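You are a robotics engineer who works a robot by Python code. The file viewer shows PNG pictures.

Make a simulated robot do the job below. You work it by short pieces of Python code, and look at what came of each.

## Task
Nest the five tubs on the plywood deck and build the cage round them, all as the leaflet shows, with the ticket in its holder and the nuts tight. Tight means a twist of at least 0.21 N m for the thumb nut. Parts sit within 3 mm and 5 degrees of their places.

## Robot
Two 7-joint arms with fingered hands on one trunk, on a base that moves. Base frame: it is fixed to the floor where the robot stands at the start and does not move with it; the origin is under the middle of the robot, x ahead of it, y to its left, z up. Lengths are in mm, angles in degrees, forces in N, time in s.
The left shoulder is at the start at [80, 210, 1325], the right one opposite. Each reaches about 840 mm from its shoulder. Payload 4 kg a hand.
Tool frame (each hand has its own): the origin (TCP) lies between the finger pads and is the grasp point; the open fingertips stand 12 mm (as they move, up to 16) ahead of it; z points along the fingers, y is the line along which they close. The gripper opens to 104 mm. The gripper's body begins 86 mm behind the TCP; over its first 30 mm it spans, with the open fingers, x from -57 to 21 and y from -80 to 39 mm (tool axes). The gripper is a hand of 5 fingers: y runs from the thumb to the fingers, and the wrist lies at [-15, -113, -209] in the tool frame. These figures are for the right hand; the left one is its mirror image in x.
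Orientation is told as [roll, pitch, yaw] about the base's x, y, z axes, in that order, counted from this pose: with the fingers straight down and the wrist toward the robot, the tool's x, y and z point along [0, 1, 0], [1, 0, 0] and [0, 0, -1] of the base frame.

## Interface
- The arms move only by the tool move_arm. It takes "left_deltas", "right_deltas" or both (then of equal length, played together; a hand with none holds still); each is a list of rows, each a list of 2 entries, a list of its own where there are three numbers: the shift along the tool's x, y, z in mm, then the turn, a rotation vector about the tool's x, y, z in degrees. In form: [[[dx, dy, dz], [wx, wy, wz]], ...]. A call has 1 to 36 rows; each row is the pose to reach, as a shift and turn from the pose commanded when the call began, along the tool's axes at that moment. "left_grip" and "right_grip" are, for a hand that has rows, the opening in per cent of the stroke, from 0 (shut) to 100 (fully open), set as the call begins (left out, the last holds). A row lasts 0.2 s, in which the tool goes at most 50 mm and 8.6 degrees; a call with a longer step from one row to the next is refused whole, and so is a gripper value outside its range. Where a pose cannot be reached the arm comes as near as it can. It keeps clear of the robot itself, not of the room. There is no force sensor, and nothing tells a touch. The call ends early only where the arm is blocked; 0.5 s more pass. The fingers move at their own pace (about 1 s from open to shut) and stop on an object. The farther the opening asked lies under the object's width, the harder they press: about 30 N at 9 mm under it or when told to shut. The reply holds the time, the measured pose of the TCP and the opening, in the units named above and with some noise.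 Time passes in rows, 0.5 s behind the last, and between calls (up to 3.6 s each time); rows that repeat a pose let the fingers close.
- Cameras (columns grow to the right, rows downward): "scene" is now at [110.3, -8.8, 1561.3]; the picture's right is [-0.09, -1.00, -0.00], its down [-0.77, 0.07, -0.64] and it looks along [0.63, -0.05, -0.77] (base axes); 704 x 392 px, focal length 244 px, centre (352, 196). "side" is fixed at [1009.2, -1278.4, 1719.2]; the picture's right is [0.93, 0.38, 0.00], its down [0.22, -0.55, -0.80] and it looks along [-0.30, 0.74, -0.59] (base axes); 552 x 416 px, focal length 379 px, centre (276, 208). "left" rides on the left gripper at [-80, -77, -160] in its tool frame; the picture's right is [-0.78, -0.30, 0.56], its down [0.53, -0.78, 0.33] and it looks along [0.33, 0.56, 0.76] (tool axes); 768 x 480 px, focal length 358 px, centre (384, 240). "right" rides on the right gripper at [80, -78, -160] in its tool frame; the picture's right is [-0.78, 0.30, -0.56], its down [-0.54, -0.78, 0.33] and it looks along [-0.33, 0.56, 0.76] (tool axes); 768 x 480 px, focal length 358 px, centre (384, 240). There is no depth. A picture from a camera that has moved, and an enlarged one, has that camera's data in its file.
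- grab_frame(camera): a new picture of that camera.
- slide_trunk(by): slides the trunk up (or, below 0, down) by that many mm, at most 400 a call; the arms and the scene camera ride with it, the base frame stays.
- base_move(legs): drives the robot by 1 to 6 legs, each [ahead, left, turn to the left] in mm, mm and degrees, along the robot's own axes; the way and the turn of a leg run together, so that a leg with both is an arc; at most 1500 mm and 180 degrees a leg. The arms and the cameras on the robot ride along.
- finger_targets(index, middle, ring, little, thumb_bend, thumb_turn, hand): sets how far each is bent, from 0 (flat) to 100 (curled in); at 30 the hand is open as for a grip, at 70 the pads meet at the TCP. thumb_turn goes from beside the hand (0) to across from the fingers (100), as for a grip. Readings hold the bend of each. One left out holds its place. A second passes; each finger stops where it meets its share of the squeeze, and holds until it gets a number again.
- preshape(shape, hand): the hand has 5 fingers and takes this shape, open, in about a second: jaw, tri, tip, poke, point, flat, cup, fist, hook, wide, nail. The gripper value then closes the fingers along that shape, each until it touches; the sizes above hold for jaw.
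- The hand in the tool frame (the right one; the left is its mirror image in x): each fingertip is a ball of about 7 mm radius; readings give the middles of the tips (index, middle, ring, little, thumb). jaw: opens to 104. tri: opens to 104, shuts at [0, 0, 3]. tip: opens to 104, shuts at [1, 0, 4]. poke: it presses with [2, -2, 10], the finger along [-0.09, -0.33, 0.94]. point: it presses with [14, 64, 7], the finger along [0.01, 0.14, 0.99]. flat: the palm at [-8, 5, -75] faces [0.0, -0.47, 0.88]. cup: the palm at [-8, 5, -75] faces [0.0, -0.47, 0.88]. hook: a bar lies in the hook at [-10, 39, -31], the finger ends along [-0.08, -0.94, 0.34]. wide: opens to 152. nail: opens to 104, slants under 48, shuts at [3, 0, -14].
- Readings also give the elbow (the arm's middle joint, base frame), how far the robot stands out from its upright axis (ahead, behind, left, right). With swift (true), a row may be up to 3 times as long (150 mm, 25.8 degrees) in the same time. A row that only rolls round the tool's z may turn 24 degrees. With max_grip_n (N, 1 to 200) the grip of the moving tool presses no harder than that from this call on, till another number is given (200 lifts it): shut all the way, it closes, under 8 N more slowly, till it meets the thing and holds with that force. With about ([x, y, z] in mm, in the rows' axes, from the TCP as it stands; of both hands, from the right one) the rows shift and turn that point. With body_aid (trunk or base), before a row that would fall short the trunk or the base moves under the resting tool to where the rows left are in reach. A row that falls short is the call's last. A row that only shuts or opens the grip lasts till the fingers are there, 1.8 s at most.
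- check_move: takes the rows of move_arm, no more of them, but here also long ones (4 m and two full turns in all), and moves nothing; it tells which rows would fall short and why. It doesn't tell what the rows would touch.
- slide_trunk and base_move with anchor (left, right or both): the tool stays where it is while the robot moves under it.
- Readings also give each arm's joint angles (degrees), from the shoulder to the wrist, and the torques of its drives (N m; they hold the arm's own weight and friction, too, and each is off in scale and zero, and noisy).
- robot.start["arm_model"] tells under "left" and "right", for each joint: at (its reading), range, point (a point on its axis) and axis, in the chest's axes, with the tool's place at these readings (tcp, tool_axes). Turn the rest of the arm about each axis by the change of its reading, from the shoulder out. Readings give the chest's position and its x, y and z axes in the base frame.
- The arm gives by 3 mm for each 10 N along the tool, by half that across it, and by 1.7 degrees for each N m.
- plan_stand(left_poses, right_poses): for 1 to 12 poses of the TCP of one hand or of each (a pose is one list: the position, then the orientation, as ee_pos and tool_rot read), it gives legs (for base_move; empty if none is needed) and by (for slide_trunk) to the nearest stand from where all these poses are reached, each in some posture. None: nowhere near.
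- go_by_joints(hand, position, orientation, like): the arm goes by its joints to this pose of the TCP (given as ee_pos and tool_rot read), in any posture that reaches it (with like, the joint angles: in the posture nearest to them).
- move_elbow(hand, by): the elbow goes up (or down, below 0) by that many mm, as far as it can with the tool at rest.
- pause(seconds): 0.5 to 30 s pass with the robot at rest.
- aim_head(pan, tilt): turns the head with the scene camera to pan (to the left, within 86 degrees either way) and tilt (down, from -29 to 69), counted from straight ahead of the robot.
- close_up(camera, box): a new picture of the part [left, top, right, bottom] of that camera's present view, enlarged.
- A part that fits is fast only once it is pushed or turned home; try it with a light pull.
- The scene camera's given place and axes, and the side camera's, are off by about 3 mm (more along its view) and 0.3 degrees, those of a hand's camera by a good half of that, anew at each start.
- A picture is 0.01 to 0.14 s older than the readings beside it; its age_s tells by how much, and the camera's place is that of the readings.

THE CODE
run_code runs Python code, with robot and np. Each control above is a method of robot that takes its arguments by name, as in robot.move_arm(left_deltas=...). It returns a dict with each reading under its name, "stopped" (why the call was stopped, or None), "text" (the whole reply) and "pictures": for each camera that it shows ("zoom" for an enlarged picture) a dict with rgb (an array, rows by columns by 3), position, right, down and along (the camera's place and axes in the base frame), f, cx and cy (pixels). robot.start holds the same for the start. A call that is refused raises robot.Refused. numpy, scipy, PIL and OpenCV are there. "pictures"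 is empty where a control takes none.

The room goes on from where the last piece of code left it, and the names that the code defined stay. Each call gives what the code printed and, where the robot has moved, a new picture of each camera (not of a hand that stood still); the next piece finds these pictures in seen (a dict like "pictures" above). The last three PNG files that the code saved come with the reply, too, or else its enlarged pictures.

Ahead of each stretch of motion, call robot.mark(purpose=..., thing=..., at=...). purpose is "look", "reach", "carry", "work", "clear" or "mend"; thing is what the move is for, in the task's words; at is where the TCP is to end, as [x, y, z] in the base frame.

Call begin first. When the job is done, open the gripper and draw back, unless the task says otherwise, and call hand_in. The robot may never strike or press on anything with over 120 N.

Request:
begin()

```text
The code runs in /workdir/runs/start0.
time: 0.0
left_ee_pos: [492.2, -33.3, 1263.5]
left_tool_rot: [0.1, 0.1, 0.0]
left_grip_width: 103.6
left_shape: jaw
left_bend: [30.0, 30.0, 30.0, 30.0, 30.0, 97.0]
left_fingertips: [[-5.8, 57.6, 3.4], [11.6, 58.6, 4.0], [27.6, 59.9, 0.0], [43.0, 57.3, -19.1], [-0.1, -59.6, 1.9]]
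left_joint angles: [0.2, 87.0, -54.3, 88.6, 43.6, -115.5, 64.0]
left_joint torques: [-0.47, 13.16, 2.94, 1.43, -0.64, 0.58, 0.0]
left_elbow: [378.5, 224.9, 1296.4]
right_ee_pos: [418.8, -420.4, 1190.2]
right_tool_rot: [0.1, 0.1, 0.0]
right_grip_width: 103.4
right_shape: jaw
right_bend: [30.0, 30.0, 30.0, 30.0, 30.0, 97.0]
right_fingertips: [[6.6, 58.1, 2.4], [-11.0, 59.3, 3.9], [-28.3, 59.1, -0.1], [-43.3, 58.1, -18.8], [0.0, -59.1, 2.2]]
right_joint angles: [74.9, 58.1, -36.7, 107.3, 59.1, -106.7, 0.1]
right_joint torques: [0.63, 9.04, 4.78, 2.31, 0.09, 0.69, -0.03]
right_elbow: [136.5, -451.9, 1154.6]
trunk travel left (down, up): [-700.0, 140.0]
robot x, y, heading: [-1.3, -0.6, 0.1]
stands out: [569.0, 270.0, 289.0, 522.0]
chest position: [2.9, -1.9, 1325.2]
chest axes: [[1.0, 0.0, -0.0025], [0.0, 1.0, 0.0013], [0.0025, -0.0013, 1.0]]
head pan, tilt: [-5.0, 50.4]
at 0 s; pictures: scene, right, left, side
```

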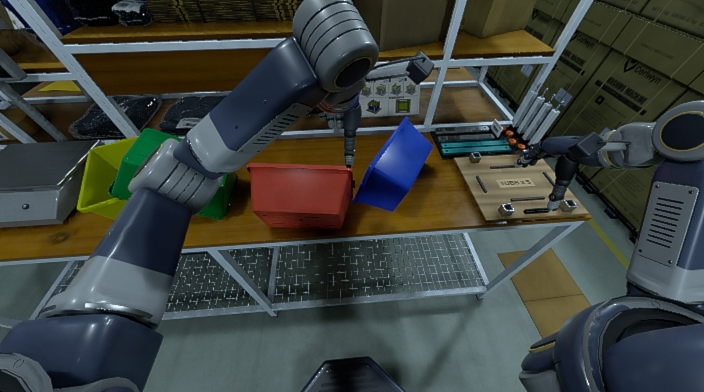

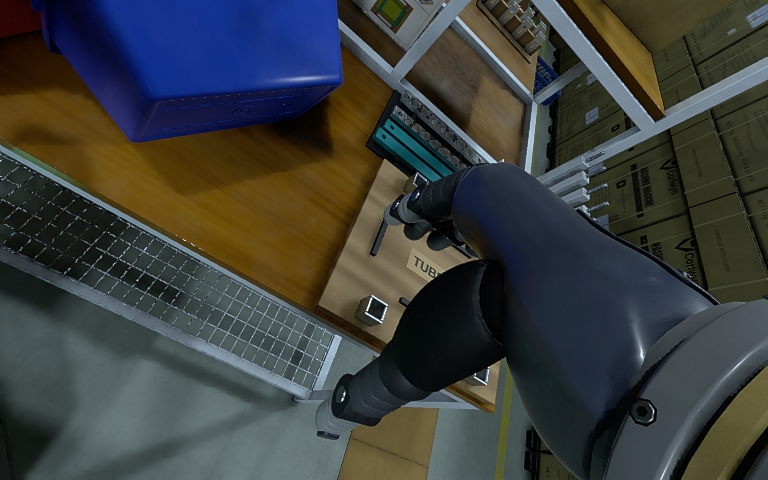

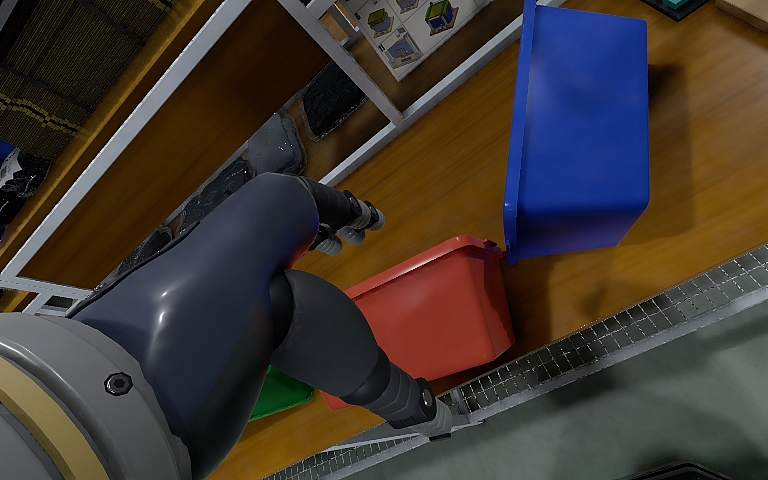

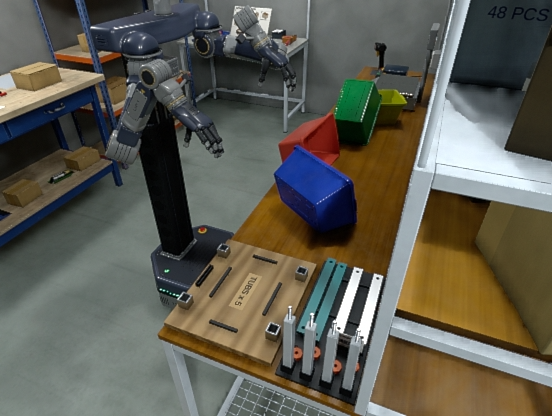

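```python
import json
print(robot.start.keys())
print(robot.start["arm_model"])
from PIL import Image
def save(p,name): Image.fromarray(p['rgb']).save(name)
r=robot.close_up(camera="scene",box=[345,55,445,130]); save(r['pictures']['zoom'],'a.png')
r=robot.close_up(camera="side",box=[150,220,400,410]); save(r['pictures']['zoom'],'b.png')
r=robot.close_up(camera="side",box=[260,60,420,240]); save(r['pictures']['zoom'],'c.png')
print({k:(v if k!='rgb' else v.shape) for k,v in r['pictures']['zoom'].items()})
```

```text
dict_keys(['stopped', 'text', 'time', 'left_ee_pos', 'left_tool_rot', 'left_grip_width', 'left_shape', 'left_bend', 'left_fingertips', 'left_joint angles', 'left_joint torques', 'left_elbow', 'right_ee_pos', 'right_tool_rot', 'right_grip_width', 'right_shape', 'right_bend', 'right_fingertips', 'right_joint angles', 'right_joint torques', 'right_elbow', 'trunk travel left (down, up)', 'robot x, y, heading', 'stands out', 'chest position', 'chest axes', 'head pan, tilt', 'pictures', 'arm_model'])
{'left': {'at': [0.2, 87.04, -54.29, 88.6, 43.65, -115.47, 64.03], 'range': [[-107.0, 107.0], [-66.0, 124.0], [-147.0, 147.0], [2.0, 147.0], [-164.0, 164.0], [-115.0, 115.0], [-172.0, 172.0]], 'point': [[76.5, 211.9, 70.0], [76.7, 211.8, 0.0], [166.6, 212.1, -4.4], [375.7, 229.0, -26.4], [361.1, 150.7, 30.8], [372.5, -14.7, 149.7], [414.8, -14.8, 93.9]], 'axis': [[-0.0025, 0.0013, 1.0], [0.0034, -1.0, 0.0013], [-0.9988, -0.0034, 0.0491], [-0.0379, -0.5849, -0.8102], [-0.0559, 0.8108, -0.5827], [-0.716, -0.4392, -0.5425], [-0.6042, 0.0007, 0.7969]], 'slides': [False, False, False, False, False, False, False], 'tcp': [486.6, -29.9, -59.2], 'tool_axes': [[-0.0008, 1.0, -0.0015], [1.0, 0.0008, 0.003], [0.003, -0.0015, -1.0]]}, 'right': {'at': [74.88, 58.11, -36.74, 107.27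, 59.1, -106.68, 0.1], 'range': [[-107.0, 107.0], [-66.0, 124.0], [-147.0, 147.0], [2.0, 147.0], [-164.0, 164.0], [-115.0, 115.0], [-172.0, 172.0]], 'point': [[76.5, -208.1, 70.6], [76.7, -208.2, 0.6], [96.7, -282.1, -46.8], [129.8, -449.3, -171.1], [178.0, -431.9, -87.5], [298.2, -431.2, 77.4], [340.5, -431.3, 21.6]], 'axis': [[0.0025, -0.0013, -1.0], [-0.9654, -0.2608, -0.0021], [0.2228, -0.8204, -0.5266], [-0.6925, -0.5134, 0.5069], [0.5891, 0.0031, 0.808], [0.0016, -1.0, 0.0027], [0.605, -0.0012, -0.7962]], 'slides': [False, False, False, False, False, False, False], 'tcp': [412.5, -416.5, -131.4], 'tool_axes': [[-0.0002, 1.0, -0.0016], [1.0, 0.0002, 0.004], [0.004, -0.0016, -1.0]]}}
{'position': array([ 1009.2, -1278.4,  1719.2]), 'right': array([0.9256, 0.3785, 0.    ]), 'down': array([ 0.2248, -0.5497, -0.8045]), 'along': array([-0.3045,  0.7447, -0.5939]), 'f': 876.7, 'cx': 128.1, 'cy': 342.0, 'age_s': 0.115, 'rgb': (416, 552, 3)}
at 0 s; pictures: a.png, b.png, c.png
```

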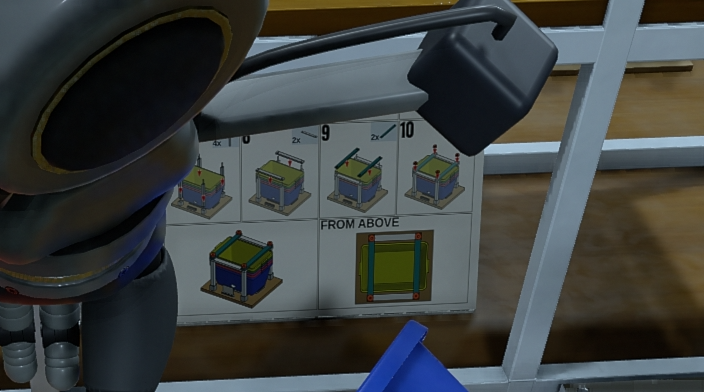

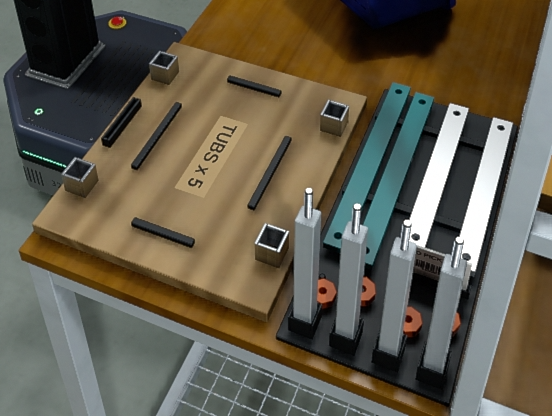

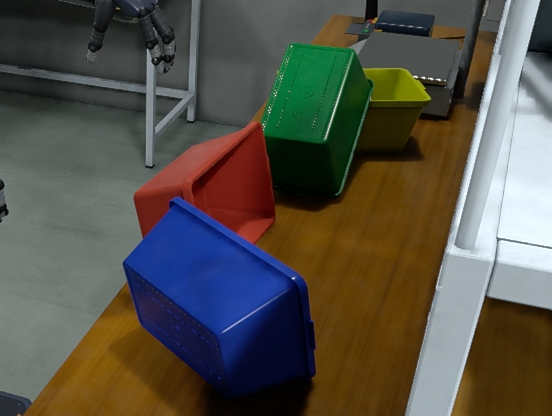

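```python
r=robot.close_up(camera="left",box=[310,0,480,106]); save(r['pictures']['zoom'],'a.png')
r=robot.close_up(camera="scene",box=[60,110,260,230]); save(r['pictures']['zoom'],'b.png')
r=robot.close_up(camera="scene",box=[420,80,600,230]); save(r['pictures']['zoom'],'c.png')
```

```text
at 0 s; pictures: a.png, b.png, c.png
```

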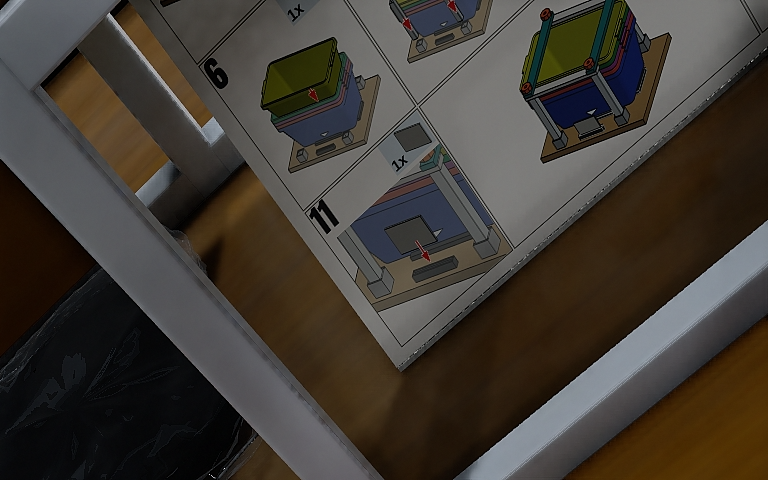

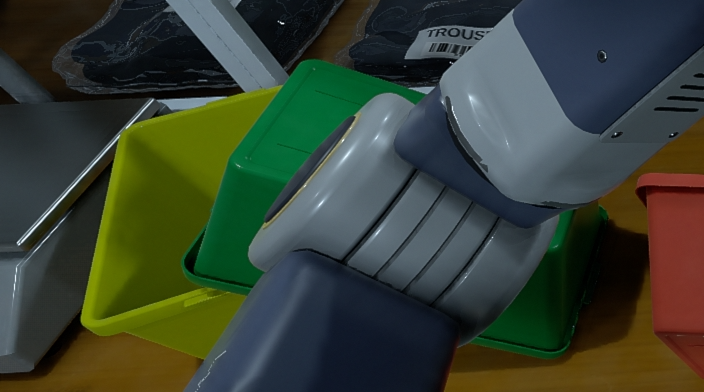

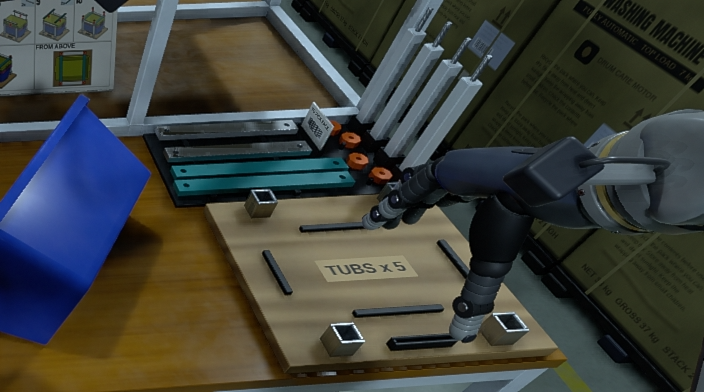

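```python
import numpy as np, cv2, time
from scipy.spatial.transform import Rotation as Rot, Slerp
from scipy.optimize import least_squares
np.set_printoptions(precision=1,suppress=True,linewidth=160)
R0=np.array([[0,1,0],[1,0,0],[0,0,-1.]]).T
def rpy2R(r): return Rot.from_euler('xyz',r,degrees=True).as_matrix()@R0
def R2rpy(R): return Rot.from_matrix(R@R0.T).as_euler('xyz',degrees=True)
def ray(p,u,v):
    d=np.array(p['along'])+np.array(p['right'])*(u-p['cx'])/p['f']+np.array(p['down'])*(v-p['cy'])/p['f']
    return np.array(p['position'],float),d/np.linalg.norm(d)
def proj(p,X):
    X=np.array(X,float)-np.array(p['position'])
    z=X@np.array(p['along'])
    return np.stack([p['cx']+p['f']*(X@np.array(p['right']))/z,p['cy']+p['f']*(X@np.array(p['down']))/z],-1)
def onz(p,u,v,z):
    o,d=ray(p,u,v); return o+d*(z-o[2])/d[2]
def tri(*obs):
    A=np.zeros((3,3));b=np.zeros(3);rs=[]
    for p,u,v in obs:
        o,d=ray(p,u,v);M=np.eye(3)-np.outer(d,d);A+=M;b+=M@o;rs.append((o,M))
    X=np.linalg.solve(A,b)
    return X,[round(float(np.linalg.norm(M@(X-o))),1) for o,M in rs]
def zoom(cam,box,name=None):
    p=robot.close_up(camera=cam,box=list(box))['pictures']['zoom']
    if name: save(p,name)
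    return p
S0=robot.start['pictures']
zs=zoom('scene',[420,80,600,230]); zd=zoom('side',[150,220,400,410])
print({k:v for k,v in zs.items() if k!='rgb'})
for n,a,b in [('sockNL',(343,333),(164,61)),('sockNR',(508,324),(79,170)),('sockFL',(262,197),(335,111)),('deck NL',(289,370),(178,43)),('deck NR',(558,357),(33,229)),('deck FL',(208,204),(367,95)),('post1',(489,56),(309,189)),('post4',(431,10),(459,240))]:
    print(n,tri((zs,*a),(zd,*b)))
for n,uv in [('bench NR',(590,217)),('bench front',(300,241)),('bench front L',(0,258))]:
    print(n,onz(S0['scene'],*uv,850))
```

```text
{'position': array([ 110.3,   -8.8, 1561.3]), 'right': array([-0.1, -1. , -0. ]), 'down': array([-0.8,  0.1, -0.6]), 'along': array([ 0.6, -0.1, -0.8]), 'f': 638.4, 'cx': -60.9, 'cy': 303.1, 'age_s': 0.113}
sockNL (array([ 535.6, -542.7,  932.6]), [0.6, 0.6])
sockNR (array([ 532.3, -753.2,  931.9]), [1.8, 1.8])
sockFL (array([ 787.5, -545.1,  933.4]), [1.7, 1.7])
deck NL (array([ 512.8, -473.3,  900.6]), [5.6, 5.6])
deck NR (array([ 504.9, -825. ,  893.2]), [5.1, 5.1])
deck FL (array([ 809.6, -478.1,  907.7]), [4.0, 4.0])
post1 (array([ 846.4, -812.8, 1110.2]), [2.7, 2.7])
post4 (array([ 983.9, -814.9, 1107.7]), [4.3, 4.3])
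bench NR [ 524.7 -885.   850. ]
bench front [518.8 127.2 850. ]
bench front L [ 541.1 1058.6  850. ]
at 0 s; pictures: 008_zoom.png, 009_zoom.png
```

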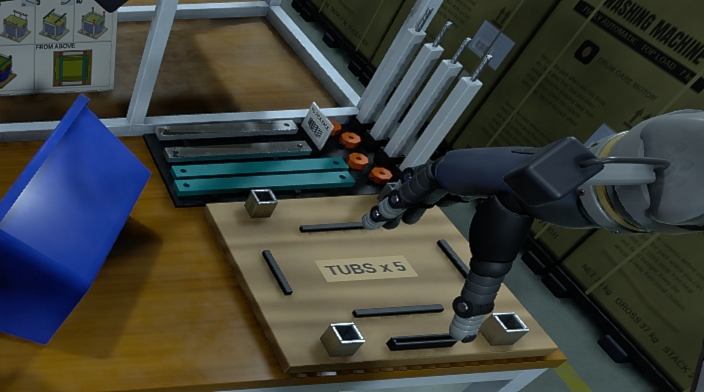

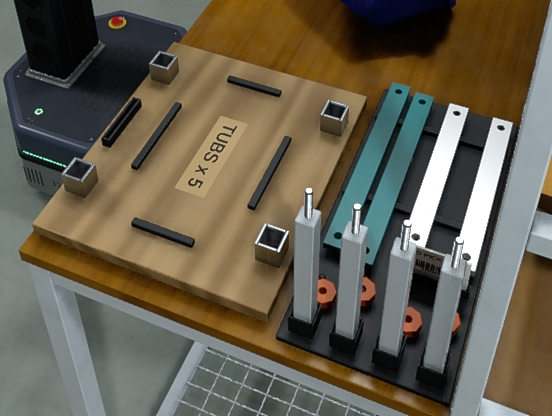

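```python
ST=dict(robot.start)
cmd={}
def sync(h,r=None):
    r=r or ST
    cmd[h]=(np.array(r[h+'_ee_pos'],float),rpy2R(r[h+'_tool_rot']))
sync('left');sync('right')
def upd(r):
    for k,v in r.items():
        if k!='pictures': ST[k]=v
    return r
def show(*hs):
    for h in hs or ('left','right'):
        print(h,'pos',ST[h+'_ee_pos'],'rot',ST[h+'_tool_rot'],'w',ST[h+'_grip_width'],'| cmd',cmd[h][0],R2rpy(cmd[h][1]),'q',ST[h+'_joint angles'],'elbow',ST[h+'_elbow'])
def asR(R):
    R=np.array(R,float)
    return rpy2R(R) if R.shape==(3,) else R
def ang(Ra,Rb): return np.degrees(Rot.from_matrix(Ra.T@Rb).magnitude())
def path(start,wps,v=42,w=7.5,n=None,ease=True,blend=0.0):
    # dense path through waypoints, resampled in rows
    P=[start[0]]+[np.array(p,float) for p,R in wps]; Rs=[start[1]]
    for p,R in wps: Rs.append(Rs[-1] if R is None else asR(R))
    L=[max(np.linalg.norm(P[i+1]-P[i])/v,ang(Rs[i],Rs[i+1])/w,1e-6) for i in range(len(wps))]
    s=np.r_[0,np.cumsum(L)];T=s[-1]
    sl=Slerp(s,Rot.from_matrix(np.array(Rs)))
    if n is None: n=int(np.ceil(T+(1.0 if (ease and T>2) else 0)))
    n=max(n,1)
    if ease and n>3:
        st=np.ones(n);st[0]=.6;st[-1]=.4; t=np.cumsum(st)/st.sum()*T
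    else: t=np.arange(1,n+1)/n*T
    t=np.clip(t,0,T);P=np.array(P)
    return [(np.array([np.interp(x,s,P[:,k]) for k in range(3)]),sl(x).as_matrix()) for x in t]
def rows(start,poses):
    p0,Rr=start
    return [[(Rr.T@(p-p0)).round(2).tolist(),np.degrees(Rot.from_matrix(Rr.T@R).as_rotvec()).round(3).tolist()] for p,R in poses]
def play(L=None,R=None,lg=None,rg=None,quiet=False,**kw):
    D={h:list(x) for h,x in (('left',L),('right',R)) if x}
    n=max(len(x) for x in D.values())
    for h in D: D[h]+=[D[h][-1]]*(n-len(D[h]))
    nch=int(np.ceil(n/36)); sz=int(np.ceil(n/nch))
    for i in range(0,n,sz):
        a=dict(kw)
        for h in D: a[h+'_deltas']=rows(cmd[h],D[h][i:i+sz])
        if i==0:
            if lg is not None: a['left_grip']=lg
            if rg is not None: a['right_grip']=rg
        r=upd(robot.move_arm(**a))
        if r['stopped'] or 'short' in r['text']:
            print('STOPPED',r['stopped'],'|',r['text'][:400])
            for h in D: sync(h)
            show(*D);return r
        for h in D: cmd[h]=D[h][i:i+sz][-1]
    if not quiet: show(*D)
    return r
def go(h,wps,grip=None,v=42,w=7.5,n=None,ease=True,hold=0,**kw):
    ps=path(cmd[h],wps,v,w,n,ease); ps+=[ps[-1]]*hold
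    return play(L=ps,lg=grip,**kw) if h=='left' else play(R=ps,rg=grip,**kw)
def chk(h,wps,start=None):
    ps=[];Rl=cmd[h][1]
    for p,R in wps:
        Rl=Rl if R is None else asR(R); ps.append((np.array(p,float),Rl))
    r=robot.check_move(**{h+'_deltas':rows(cmd[h],ps)}); print(r['text'][:900]); return r
r=chk('left',[([330,400,1240],[0,0,0])])
print(r.keys())
robot.mark(purpose="look",thing="leaflet",at=[330,400,1240])
r=go('left',[([330,400,1240],[0,0,0])])
print(r['text'])
```

```text
every row is in reach
left fingertips at the last pose, as now bent (base frame): [[387.0, 395.0, 1236.0], [388.0, 412.0, 1235.0], [389.0, 429.0, 1239.0], [386.0, 444.0, 1258.0], [270.0, 401.0, 1237.0]]
dict_keys(['stopped', 'text', 'every row is in reach', 'left fingertips at the last pose, as now bent (base frame)', 'pictures'])
left pos [329.4, 402.2, 1240.6] rot [-0.1, 0.0, 0.0] w 103.7 | cmd [ 330.  400. 1240.] [-0.  0. -0.] q [98.7, 73.8, -43.8, 117.9, 87.4, -101.8, 10.4] elbow [24.2, 486.6, 1227.7]
time: 3.8
left_ee_pos: [329.4, 402.2, 1240.6]
left_tool_rot: [-0.1, 0.0, 0.0]
left_grip_width: 103.7
left_shape: jaw
left_bend: [30.0, 30.0, 30.0, 30.0, 30.0, 97.0]
left_fingertips: [[-5.8, 57.6, 3.4], [11.6, 58.6, 4.0], [27.6, 59.9, 0.0], [43.0, 57.3, -19.1], [-0.1, -59.6, 1.9]]
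left_joint angles: [98.7, 73.8, -43.8, 117.9, 87.4, -101.8, 10.4]
left_joint torques: [-0.31, 10.92, 2.93, -0.03, -0.07, 1.11, -0.05]
left_elbow: [24.2, 486.6, 1227.7]
right_ee_pos: [418.6, -418.9, 1190.4]
right_tool_rot: [0.1, 0.1, 0.0]
right_grip_width: 103.4
right_shape: jaw
right_bend: [30.0, 30.0, 30.0, 30.0, 30.0, 97.0]
right_fingertips: [[6.6, 58.1, 2.4], [-11.0, 59.3, 3.9], [-28.3, 59.1, -0.1], [-43.3, 58.1, -18.8], [0.0, -59.1, 2.2]]
right_joint angles: [74.7, 58.1, -36.9, 106.9, 58.9, -106.5, 0.0]
right_joint torques: [0.68, 8.9, 4.68, 2.33, 0.1, 0.65, -0.03]
right_elbow: [134.5, -451.7, 1153.8]
left joints allow a turn about the tool's z of: [110.0, -70.0]
trunk travel left (down, up): [-700.0, 140.0]
robot x, y, heading: [-1.3, -0.6, 0.1]
stands out: [495.0, 270.0, 548.0, 520.0]
chest position: [2.5, 0.1, 1324.9]
chest axes: [[1.0, 0.0, -0.0014], [0.0, 1.0, 0.0], [0.0014, 0.0, 1.0]]
head pan, tilt: [-5.0, 50.4]
at 4 s; pictures: scene, left, side
```

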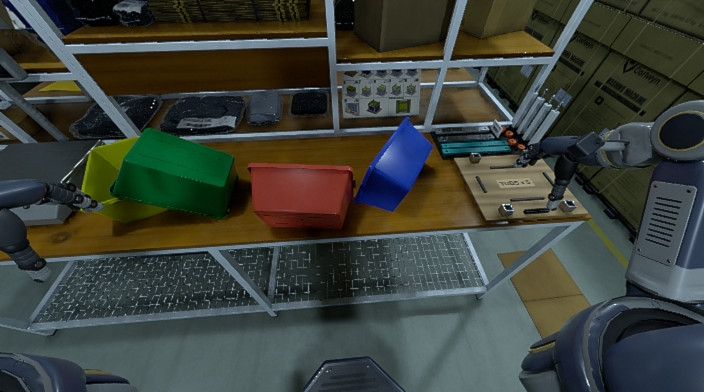

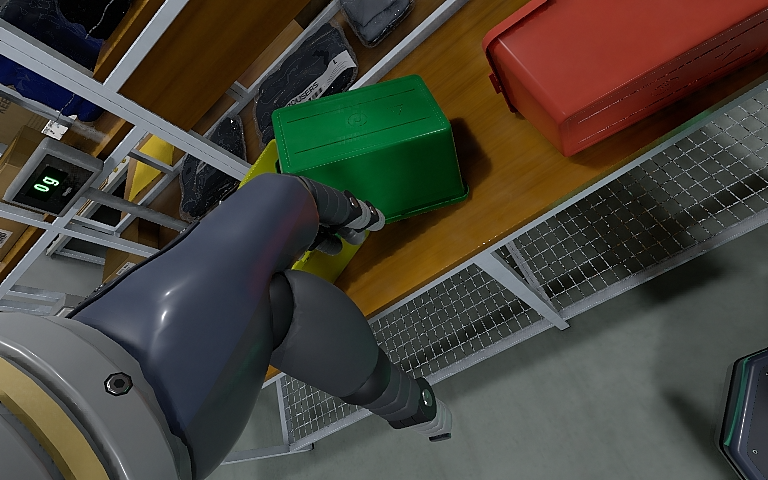

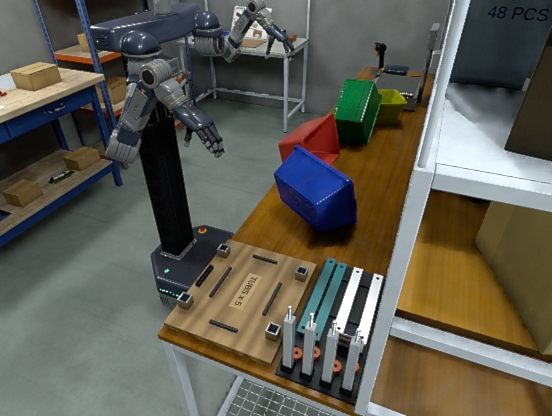

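```python
p=zoom('scene',[330,60,440,122]); 
im=cv2.resize(p['rgb'],None,fx=2,fy=2,interpolation=cv2.INTER_CUBIC); Image.fromarray(np.clip(im*1.5,0,255).astype('uint8')).save('a.png')
zoom('scene',[70,115,270,230],'b.png');zoom('scene',[235,110,445,240],'c.png')
```

```text
at 4 s; pictures: a.png, b.png, c.png
```

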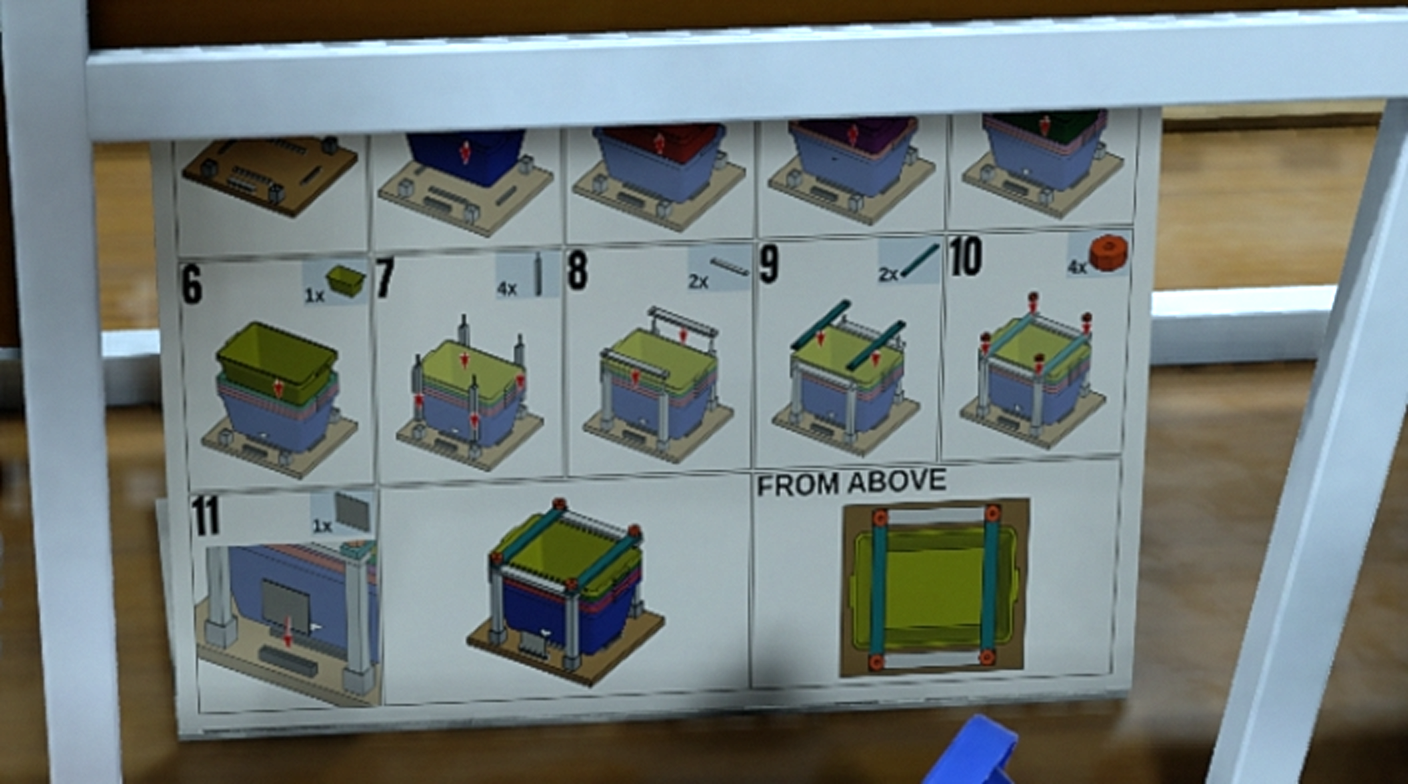

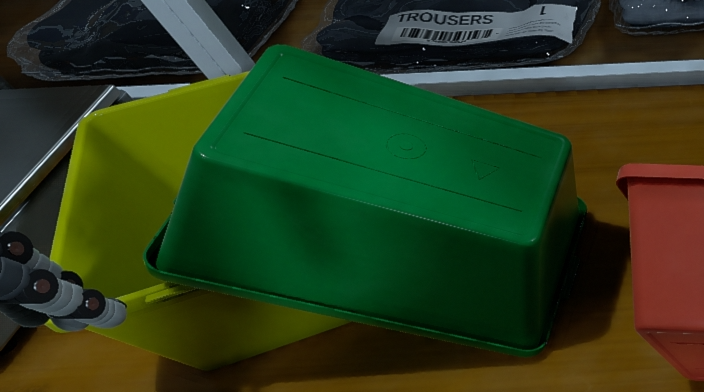

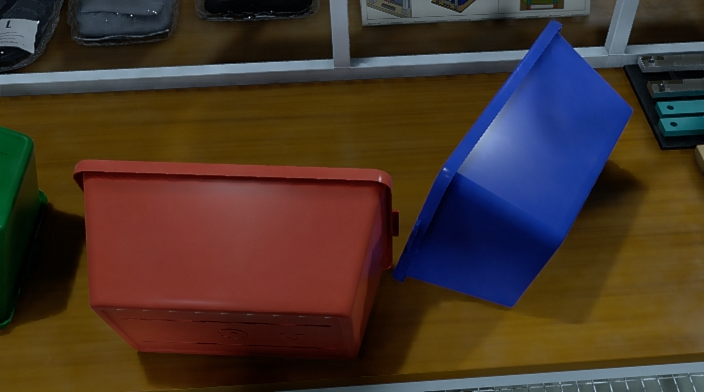

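```python
def br(p,name,g=1.4,s=1):
    im=p['rgb'] if s==1 else cv2.resize(p['rgb'],None,fx=s,fy=s,interpolation=cv2.INTER_CUBIC)
    Image.fromarray((255*np.clip(im/255.,0,1)**(1/g)).astype('uint8')).save(name)
br(zoom('side',[200,0,460,196]),'a.png',s=1.5);br(zoom('scene',[0,0,350,195]),'b.png',s=1.5);br(zoom('side',[0,0,280,260]),'c.png',s=1.5)
```

```text
at 4 s; pictures: a.png, b.png, c.png
```

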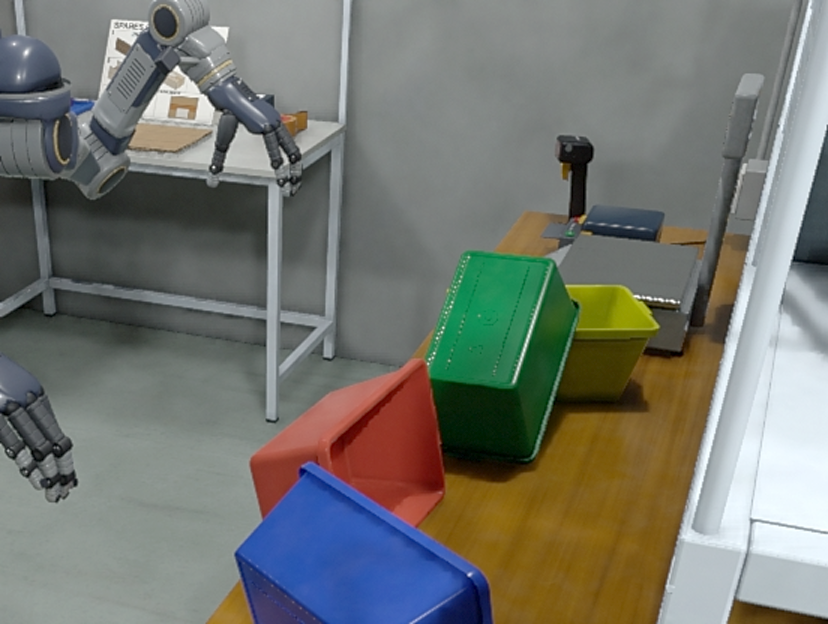

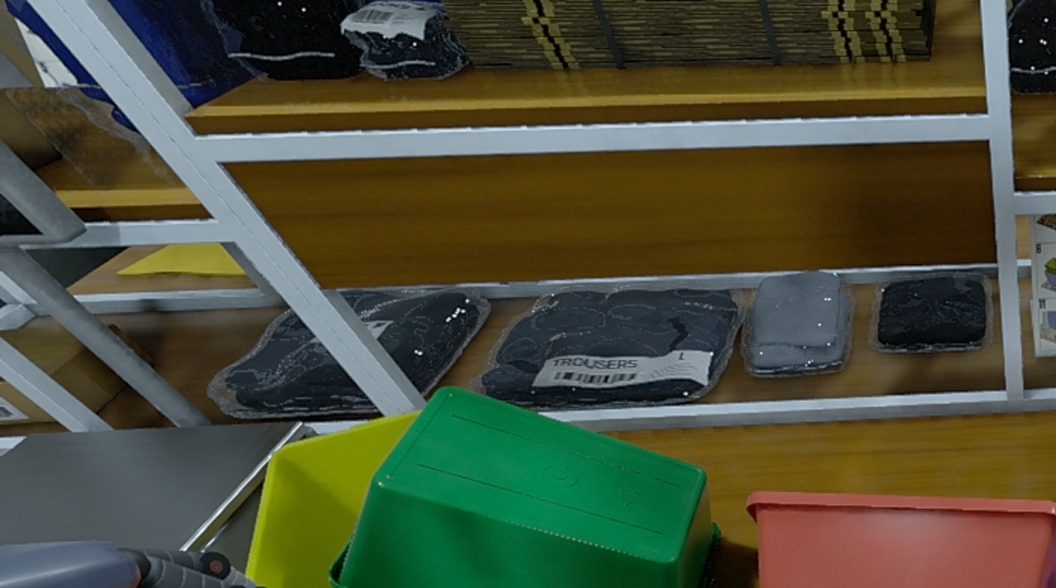

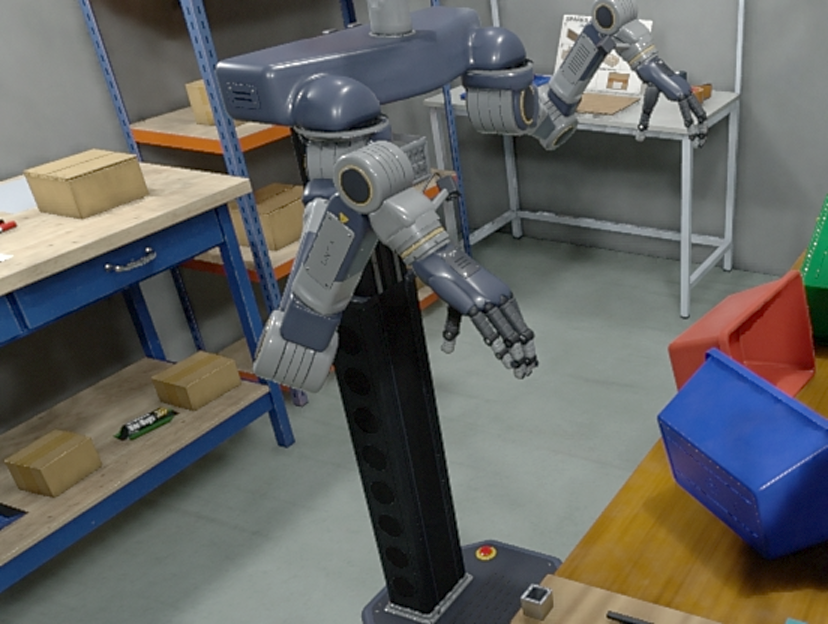

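```python
br(zoom('side',[265,100,375,240]),'a.png',s=1.5);br(zoom('left',[200,50,520,320]),'b.png',s=1.3);br(zoom('right',[0,0,768,480]),'c.png',g=1.8,s=1.3)
```

```text
at 4 s; pictures: a.png, b.png, c.png
```

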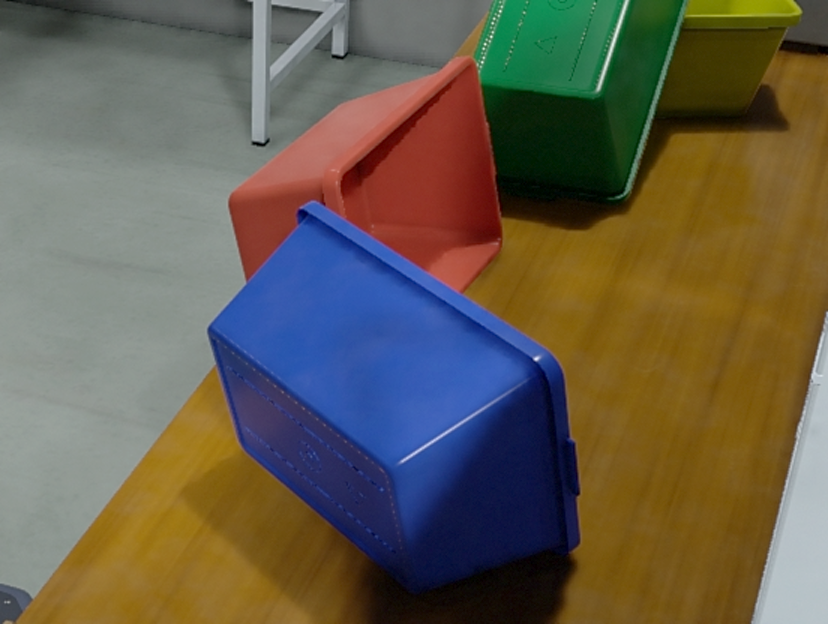

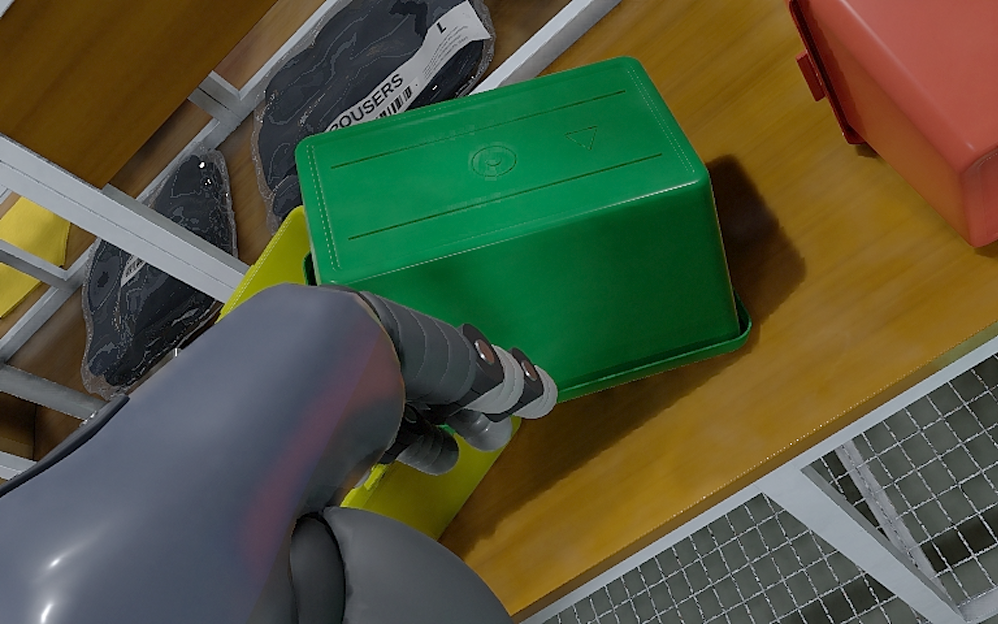

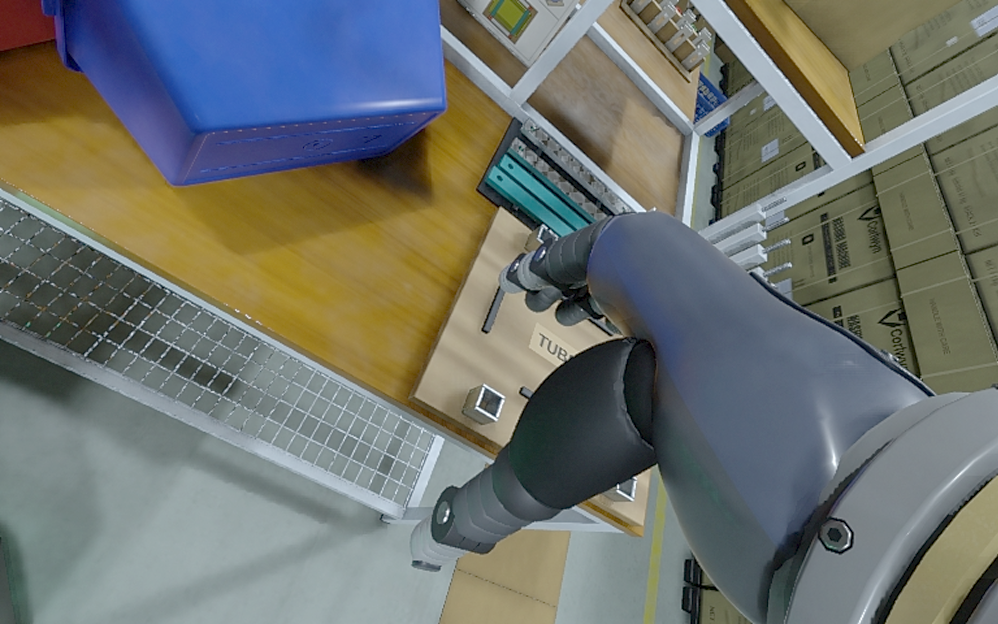

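```python
robot.mark(purpose="look",thing="purple tub",at=cmd['left'][0].tolist())
r=upd(robot.aim_head(pan=40,tilt=22))
print(r['pictures'].keys())
```

```text
dict_keys([])
at 5 s; pictures: scene, side
```

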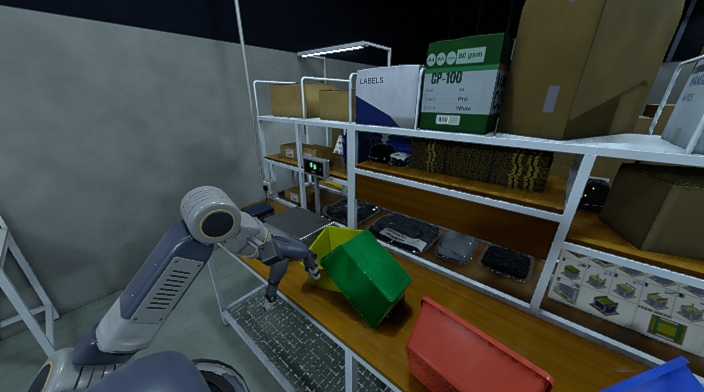

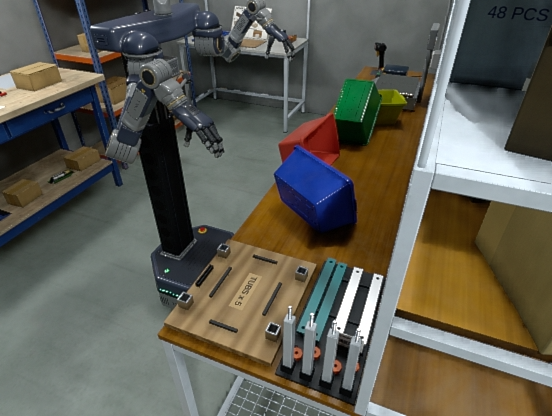

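```python
SL=seen['scene']
br(zoom('scene',[200,150,480,392]),'a.png',s=1.5,g=1.7)
r=upd(robot.aim_head(pan=-60,tilt=35))
```

```text
at 7 s; pictures: scene, side, a.png
```

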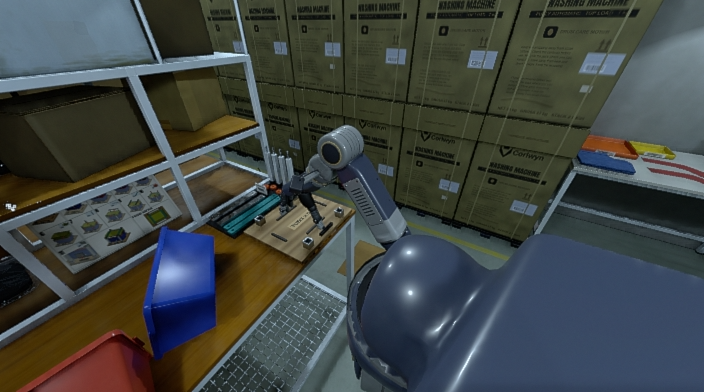

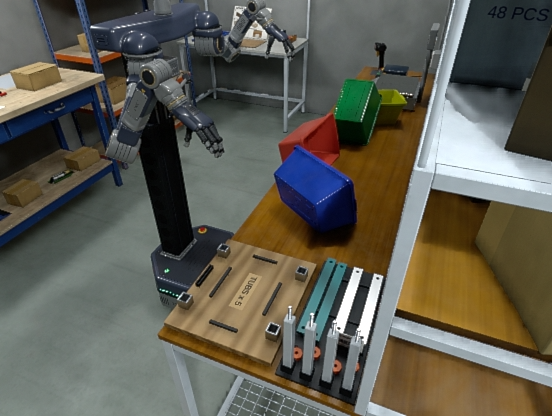

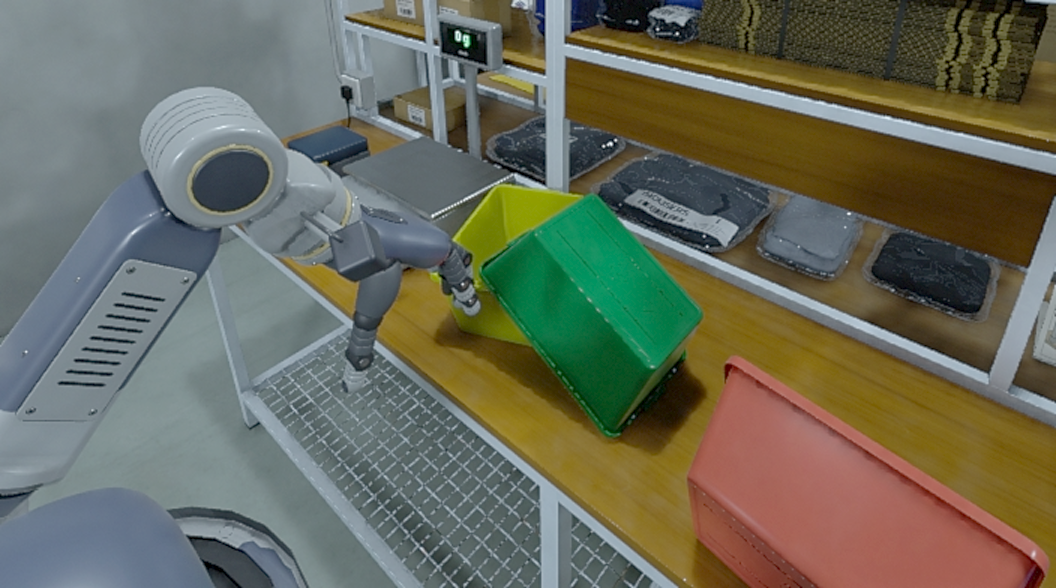

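```python
SR=seen['scene']
br(zoom('scene',[0,150,380,392]),'a.png',s=1.5,g=1.7)
br(zoom('scene',[500,100,704,280]),'b.png',s=1.2,g=1.5)
br(zoom('side',[130,300,400,416]),'c.png',s=1.5,g=1.7)
for n,p in [('SL',SL),('SR',SR)]+list(S0.items()):
    h=cv2.cvtColor(cv2.blur(p['rgb'],(3,3)),cv2.COLOR_RGB2HSV)
    m=((h[...,0]>130)&(h[...,0]<165)&(h[...,1]>80)&(h[...,2]>20)).astype('uint8')
    k,l,s,c=cv2.connectedComponentsWithStats(m)
    print(n,[(tuple(x)) for x in s[1:].tolist() if x[4]>6])
```

```text
SL []
SR [(153, 352, 14, 9, 22), (134, 357, 4, 6, 15)]
scene [(353, 198, 5, 6, 9)]
right [(30, 0, 28, 54, 125), (64, 56, 8, 11, 11)]
left [(431, 18, 9, 4, 9), (616, 213, 26, 32, 36), (309, 231, 9, 3, 13), (286, 241, 15, 19, 48), (486, 246, 6, 4, 19), (506, 246, 1, 8, 8), (543, 255, 7, 1, 7), (506, 258, 20, 8, 28)]
side [(283, 145, 49, 22, 72), (296, 212, 16, 15, 19)]
at 7 s; pictures: a.png, b.png, c.png
```

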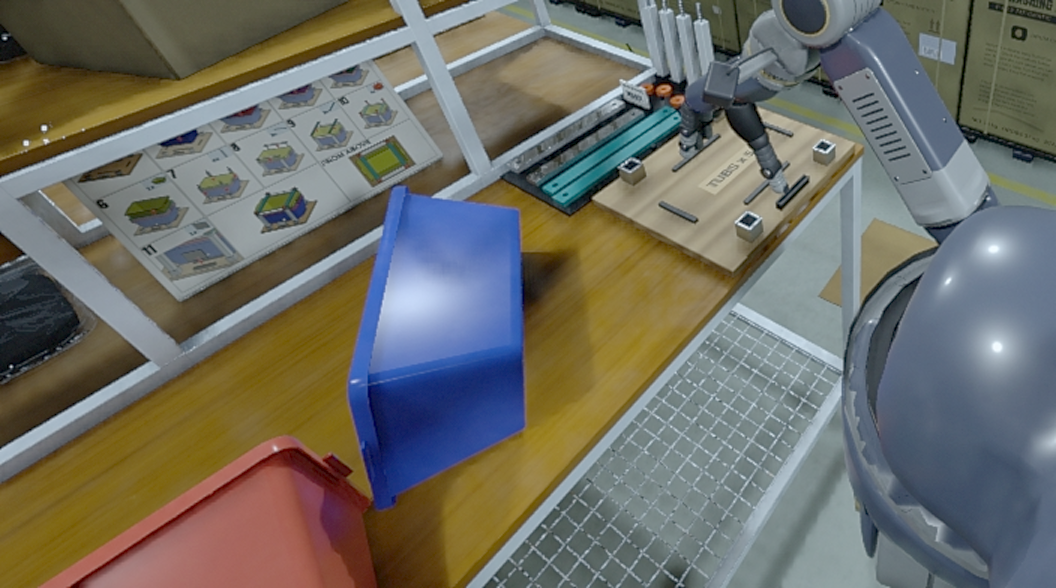

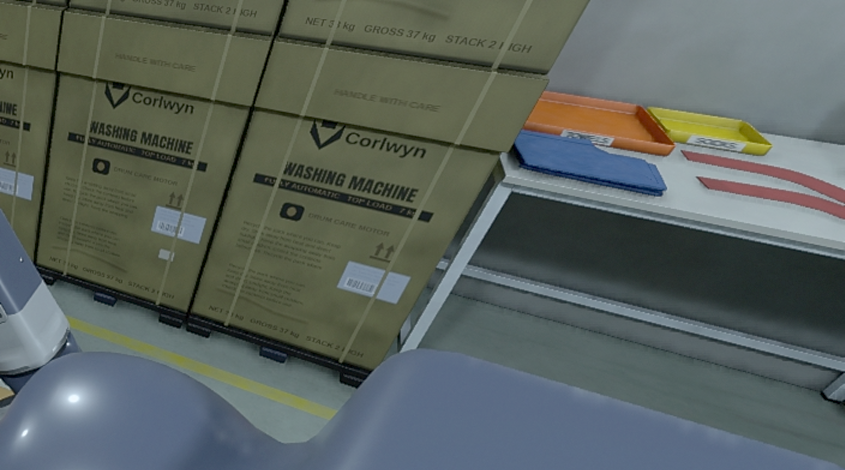

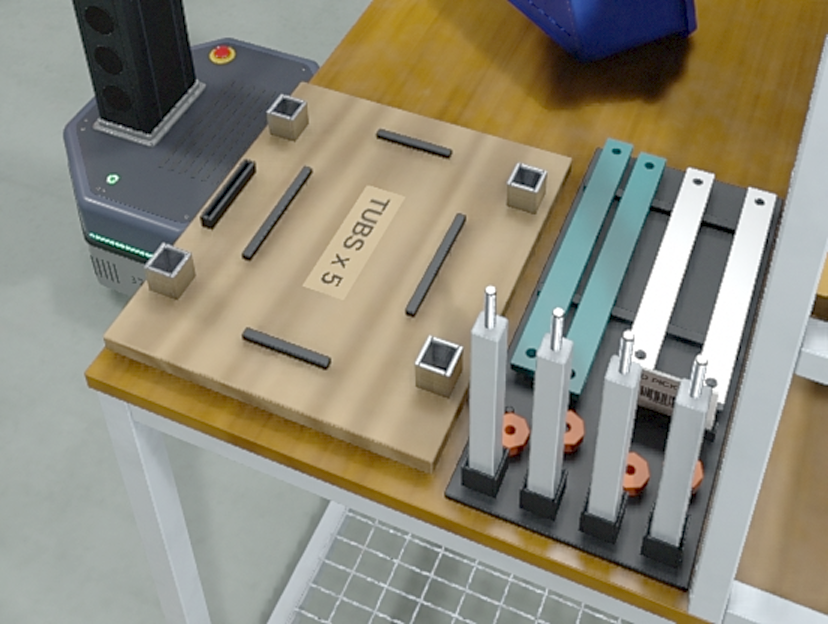

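```python
robot.mark(purpose="look",thing="blue tub",at=cmd['right'][0].tolist())
r=upd(robot.aim_head(pan=-8,tilt=48))
Z={}
Z['s_all']=robot.grab_frame(camera='scene')['pictures']['scene']
def box_for(p,X,m=10,asp=None):
    uv=proj(p,X);lo=uv.min(0)-m;hi=uv.max(0)+m
    H,W=p['rgb'].shape[:2]
    return [int(max(0,lo[0])),int(max(0,lo[1])),int(min(W,hi[0])),int(min(H,hi[1]))]
def cube(c,s): 
    return np.array(c,float)+np.array([[i,j,k] for i in(-1,1) for j in(-1,1) for k in(-1,1)])*np.array(s)
Z['s_blue']=zoom('scene',box_for(Z['s_all'],cube([730,-200,980],[180,150,100])),'a.png')
Z['s_red']=zoom('scene',box_for(Z['s_all'],cube([590,100,980],[110,170,100])),'b.png')
Z['s_green']=zoom('scene',box_for(Z['s_all'],cube([700,550,980],[150,280,100])),'c.png')
Z['d_blue']=zoom('side',[265,100,375,240])
Z['d_green']=zoom('side',[325,70,415,155])
Z['l_all']=robot.grab_frame(camera='left')['pictures']['left']
Z['r_all']=robot.grab_frame(camera='right')['pictures']['right']
Z['l_green']=zoom('left',[200,50,520,320])
```

```text
at 9 s; pictures: scene, side, a.png, b.png, c.png
```

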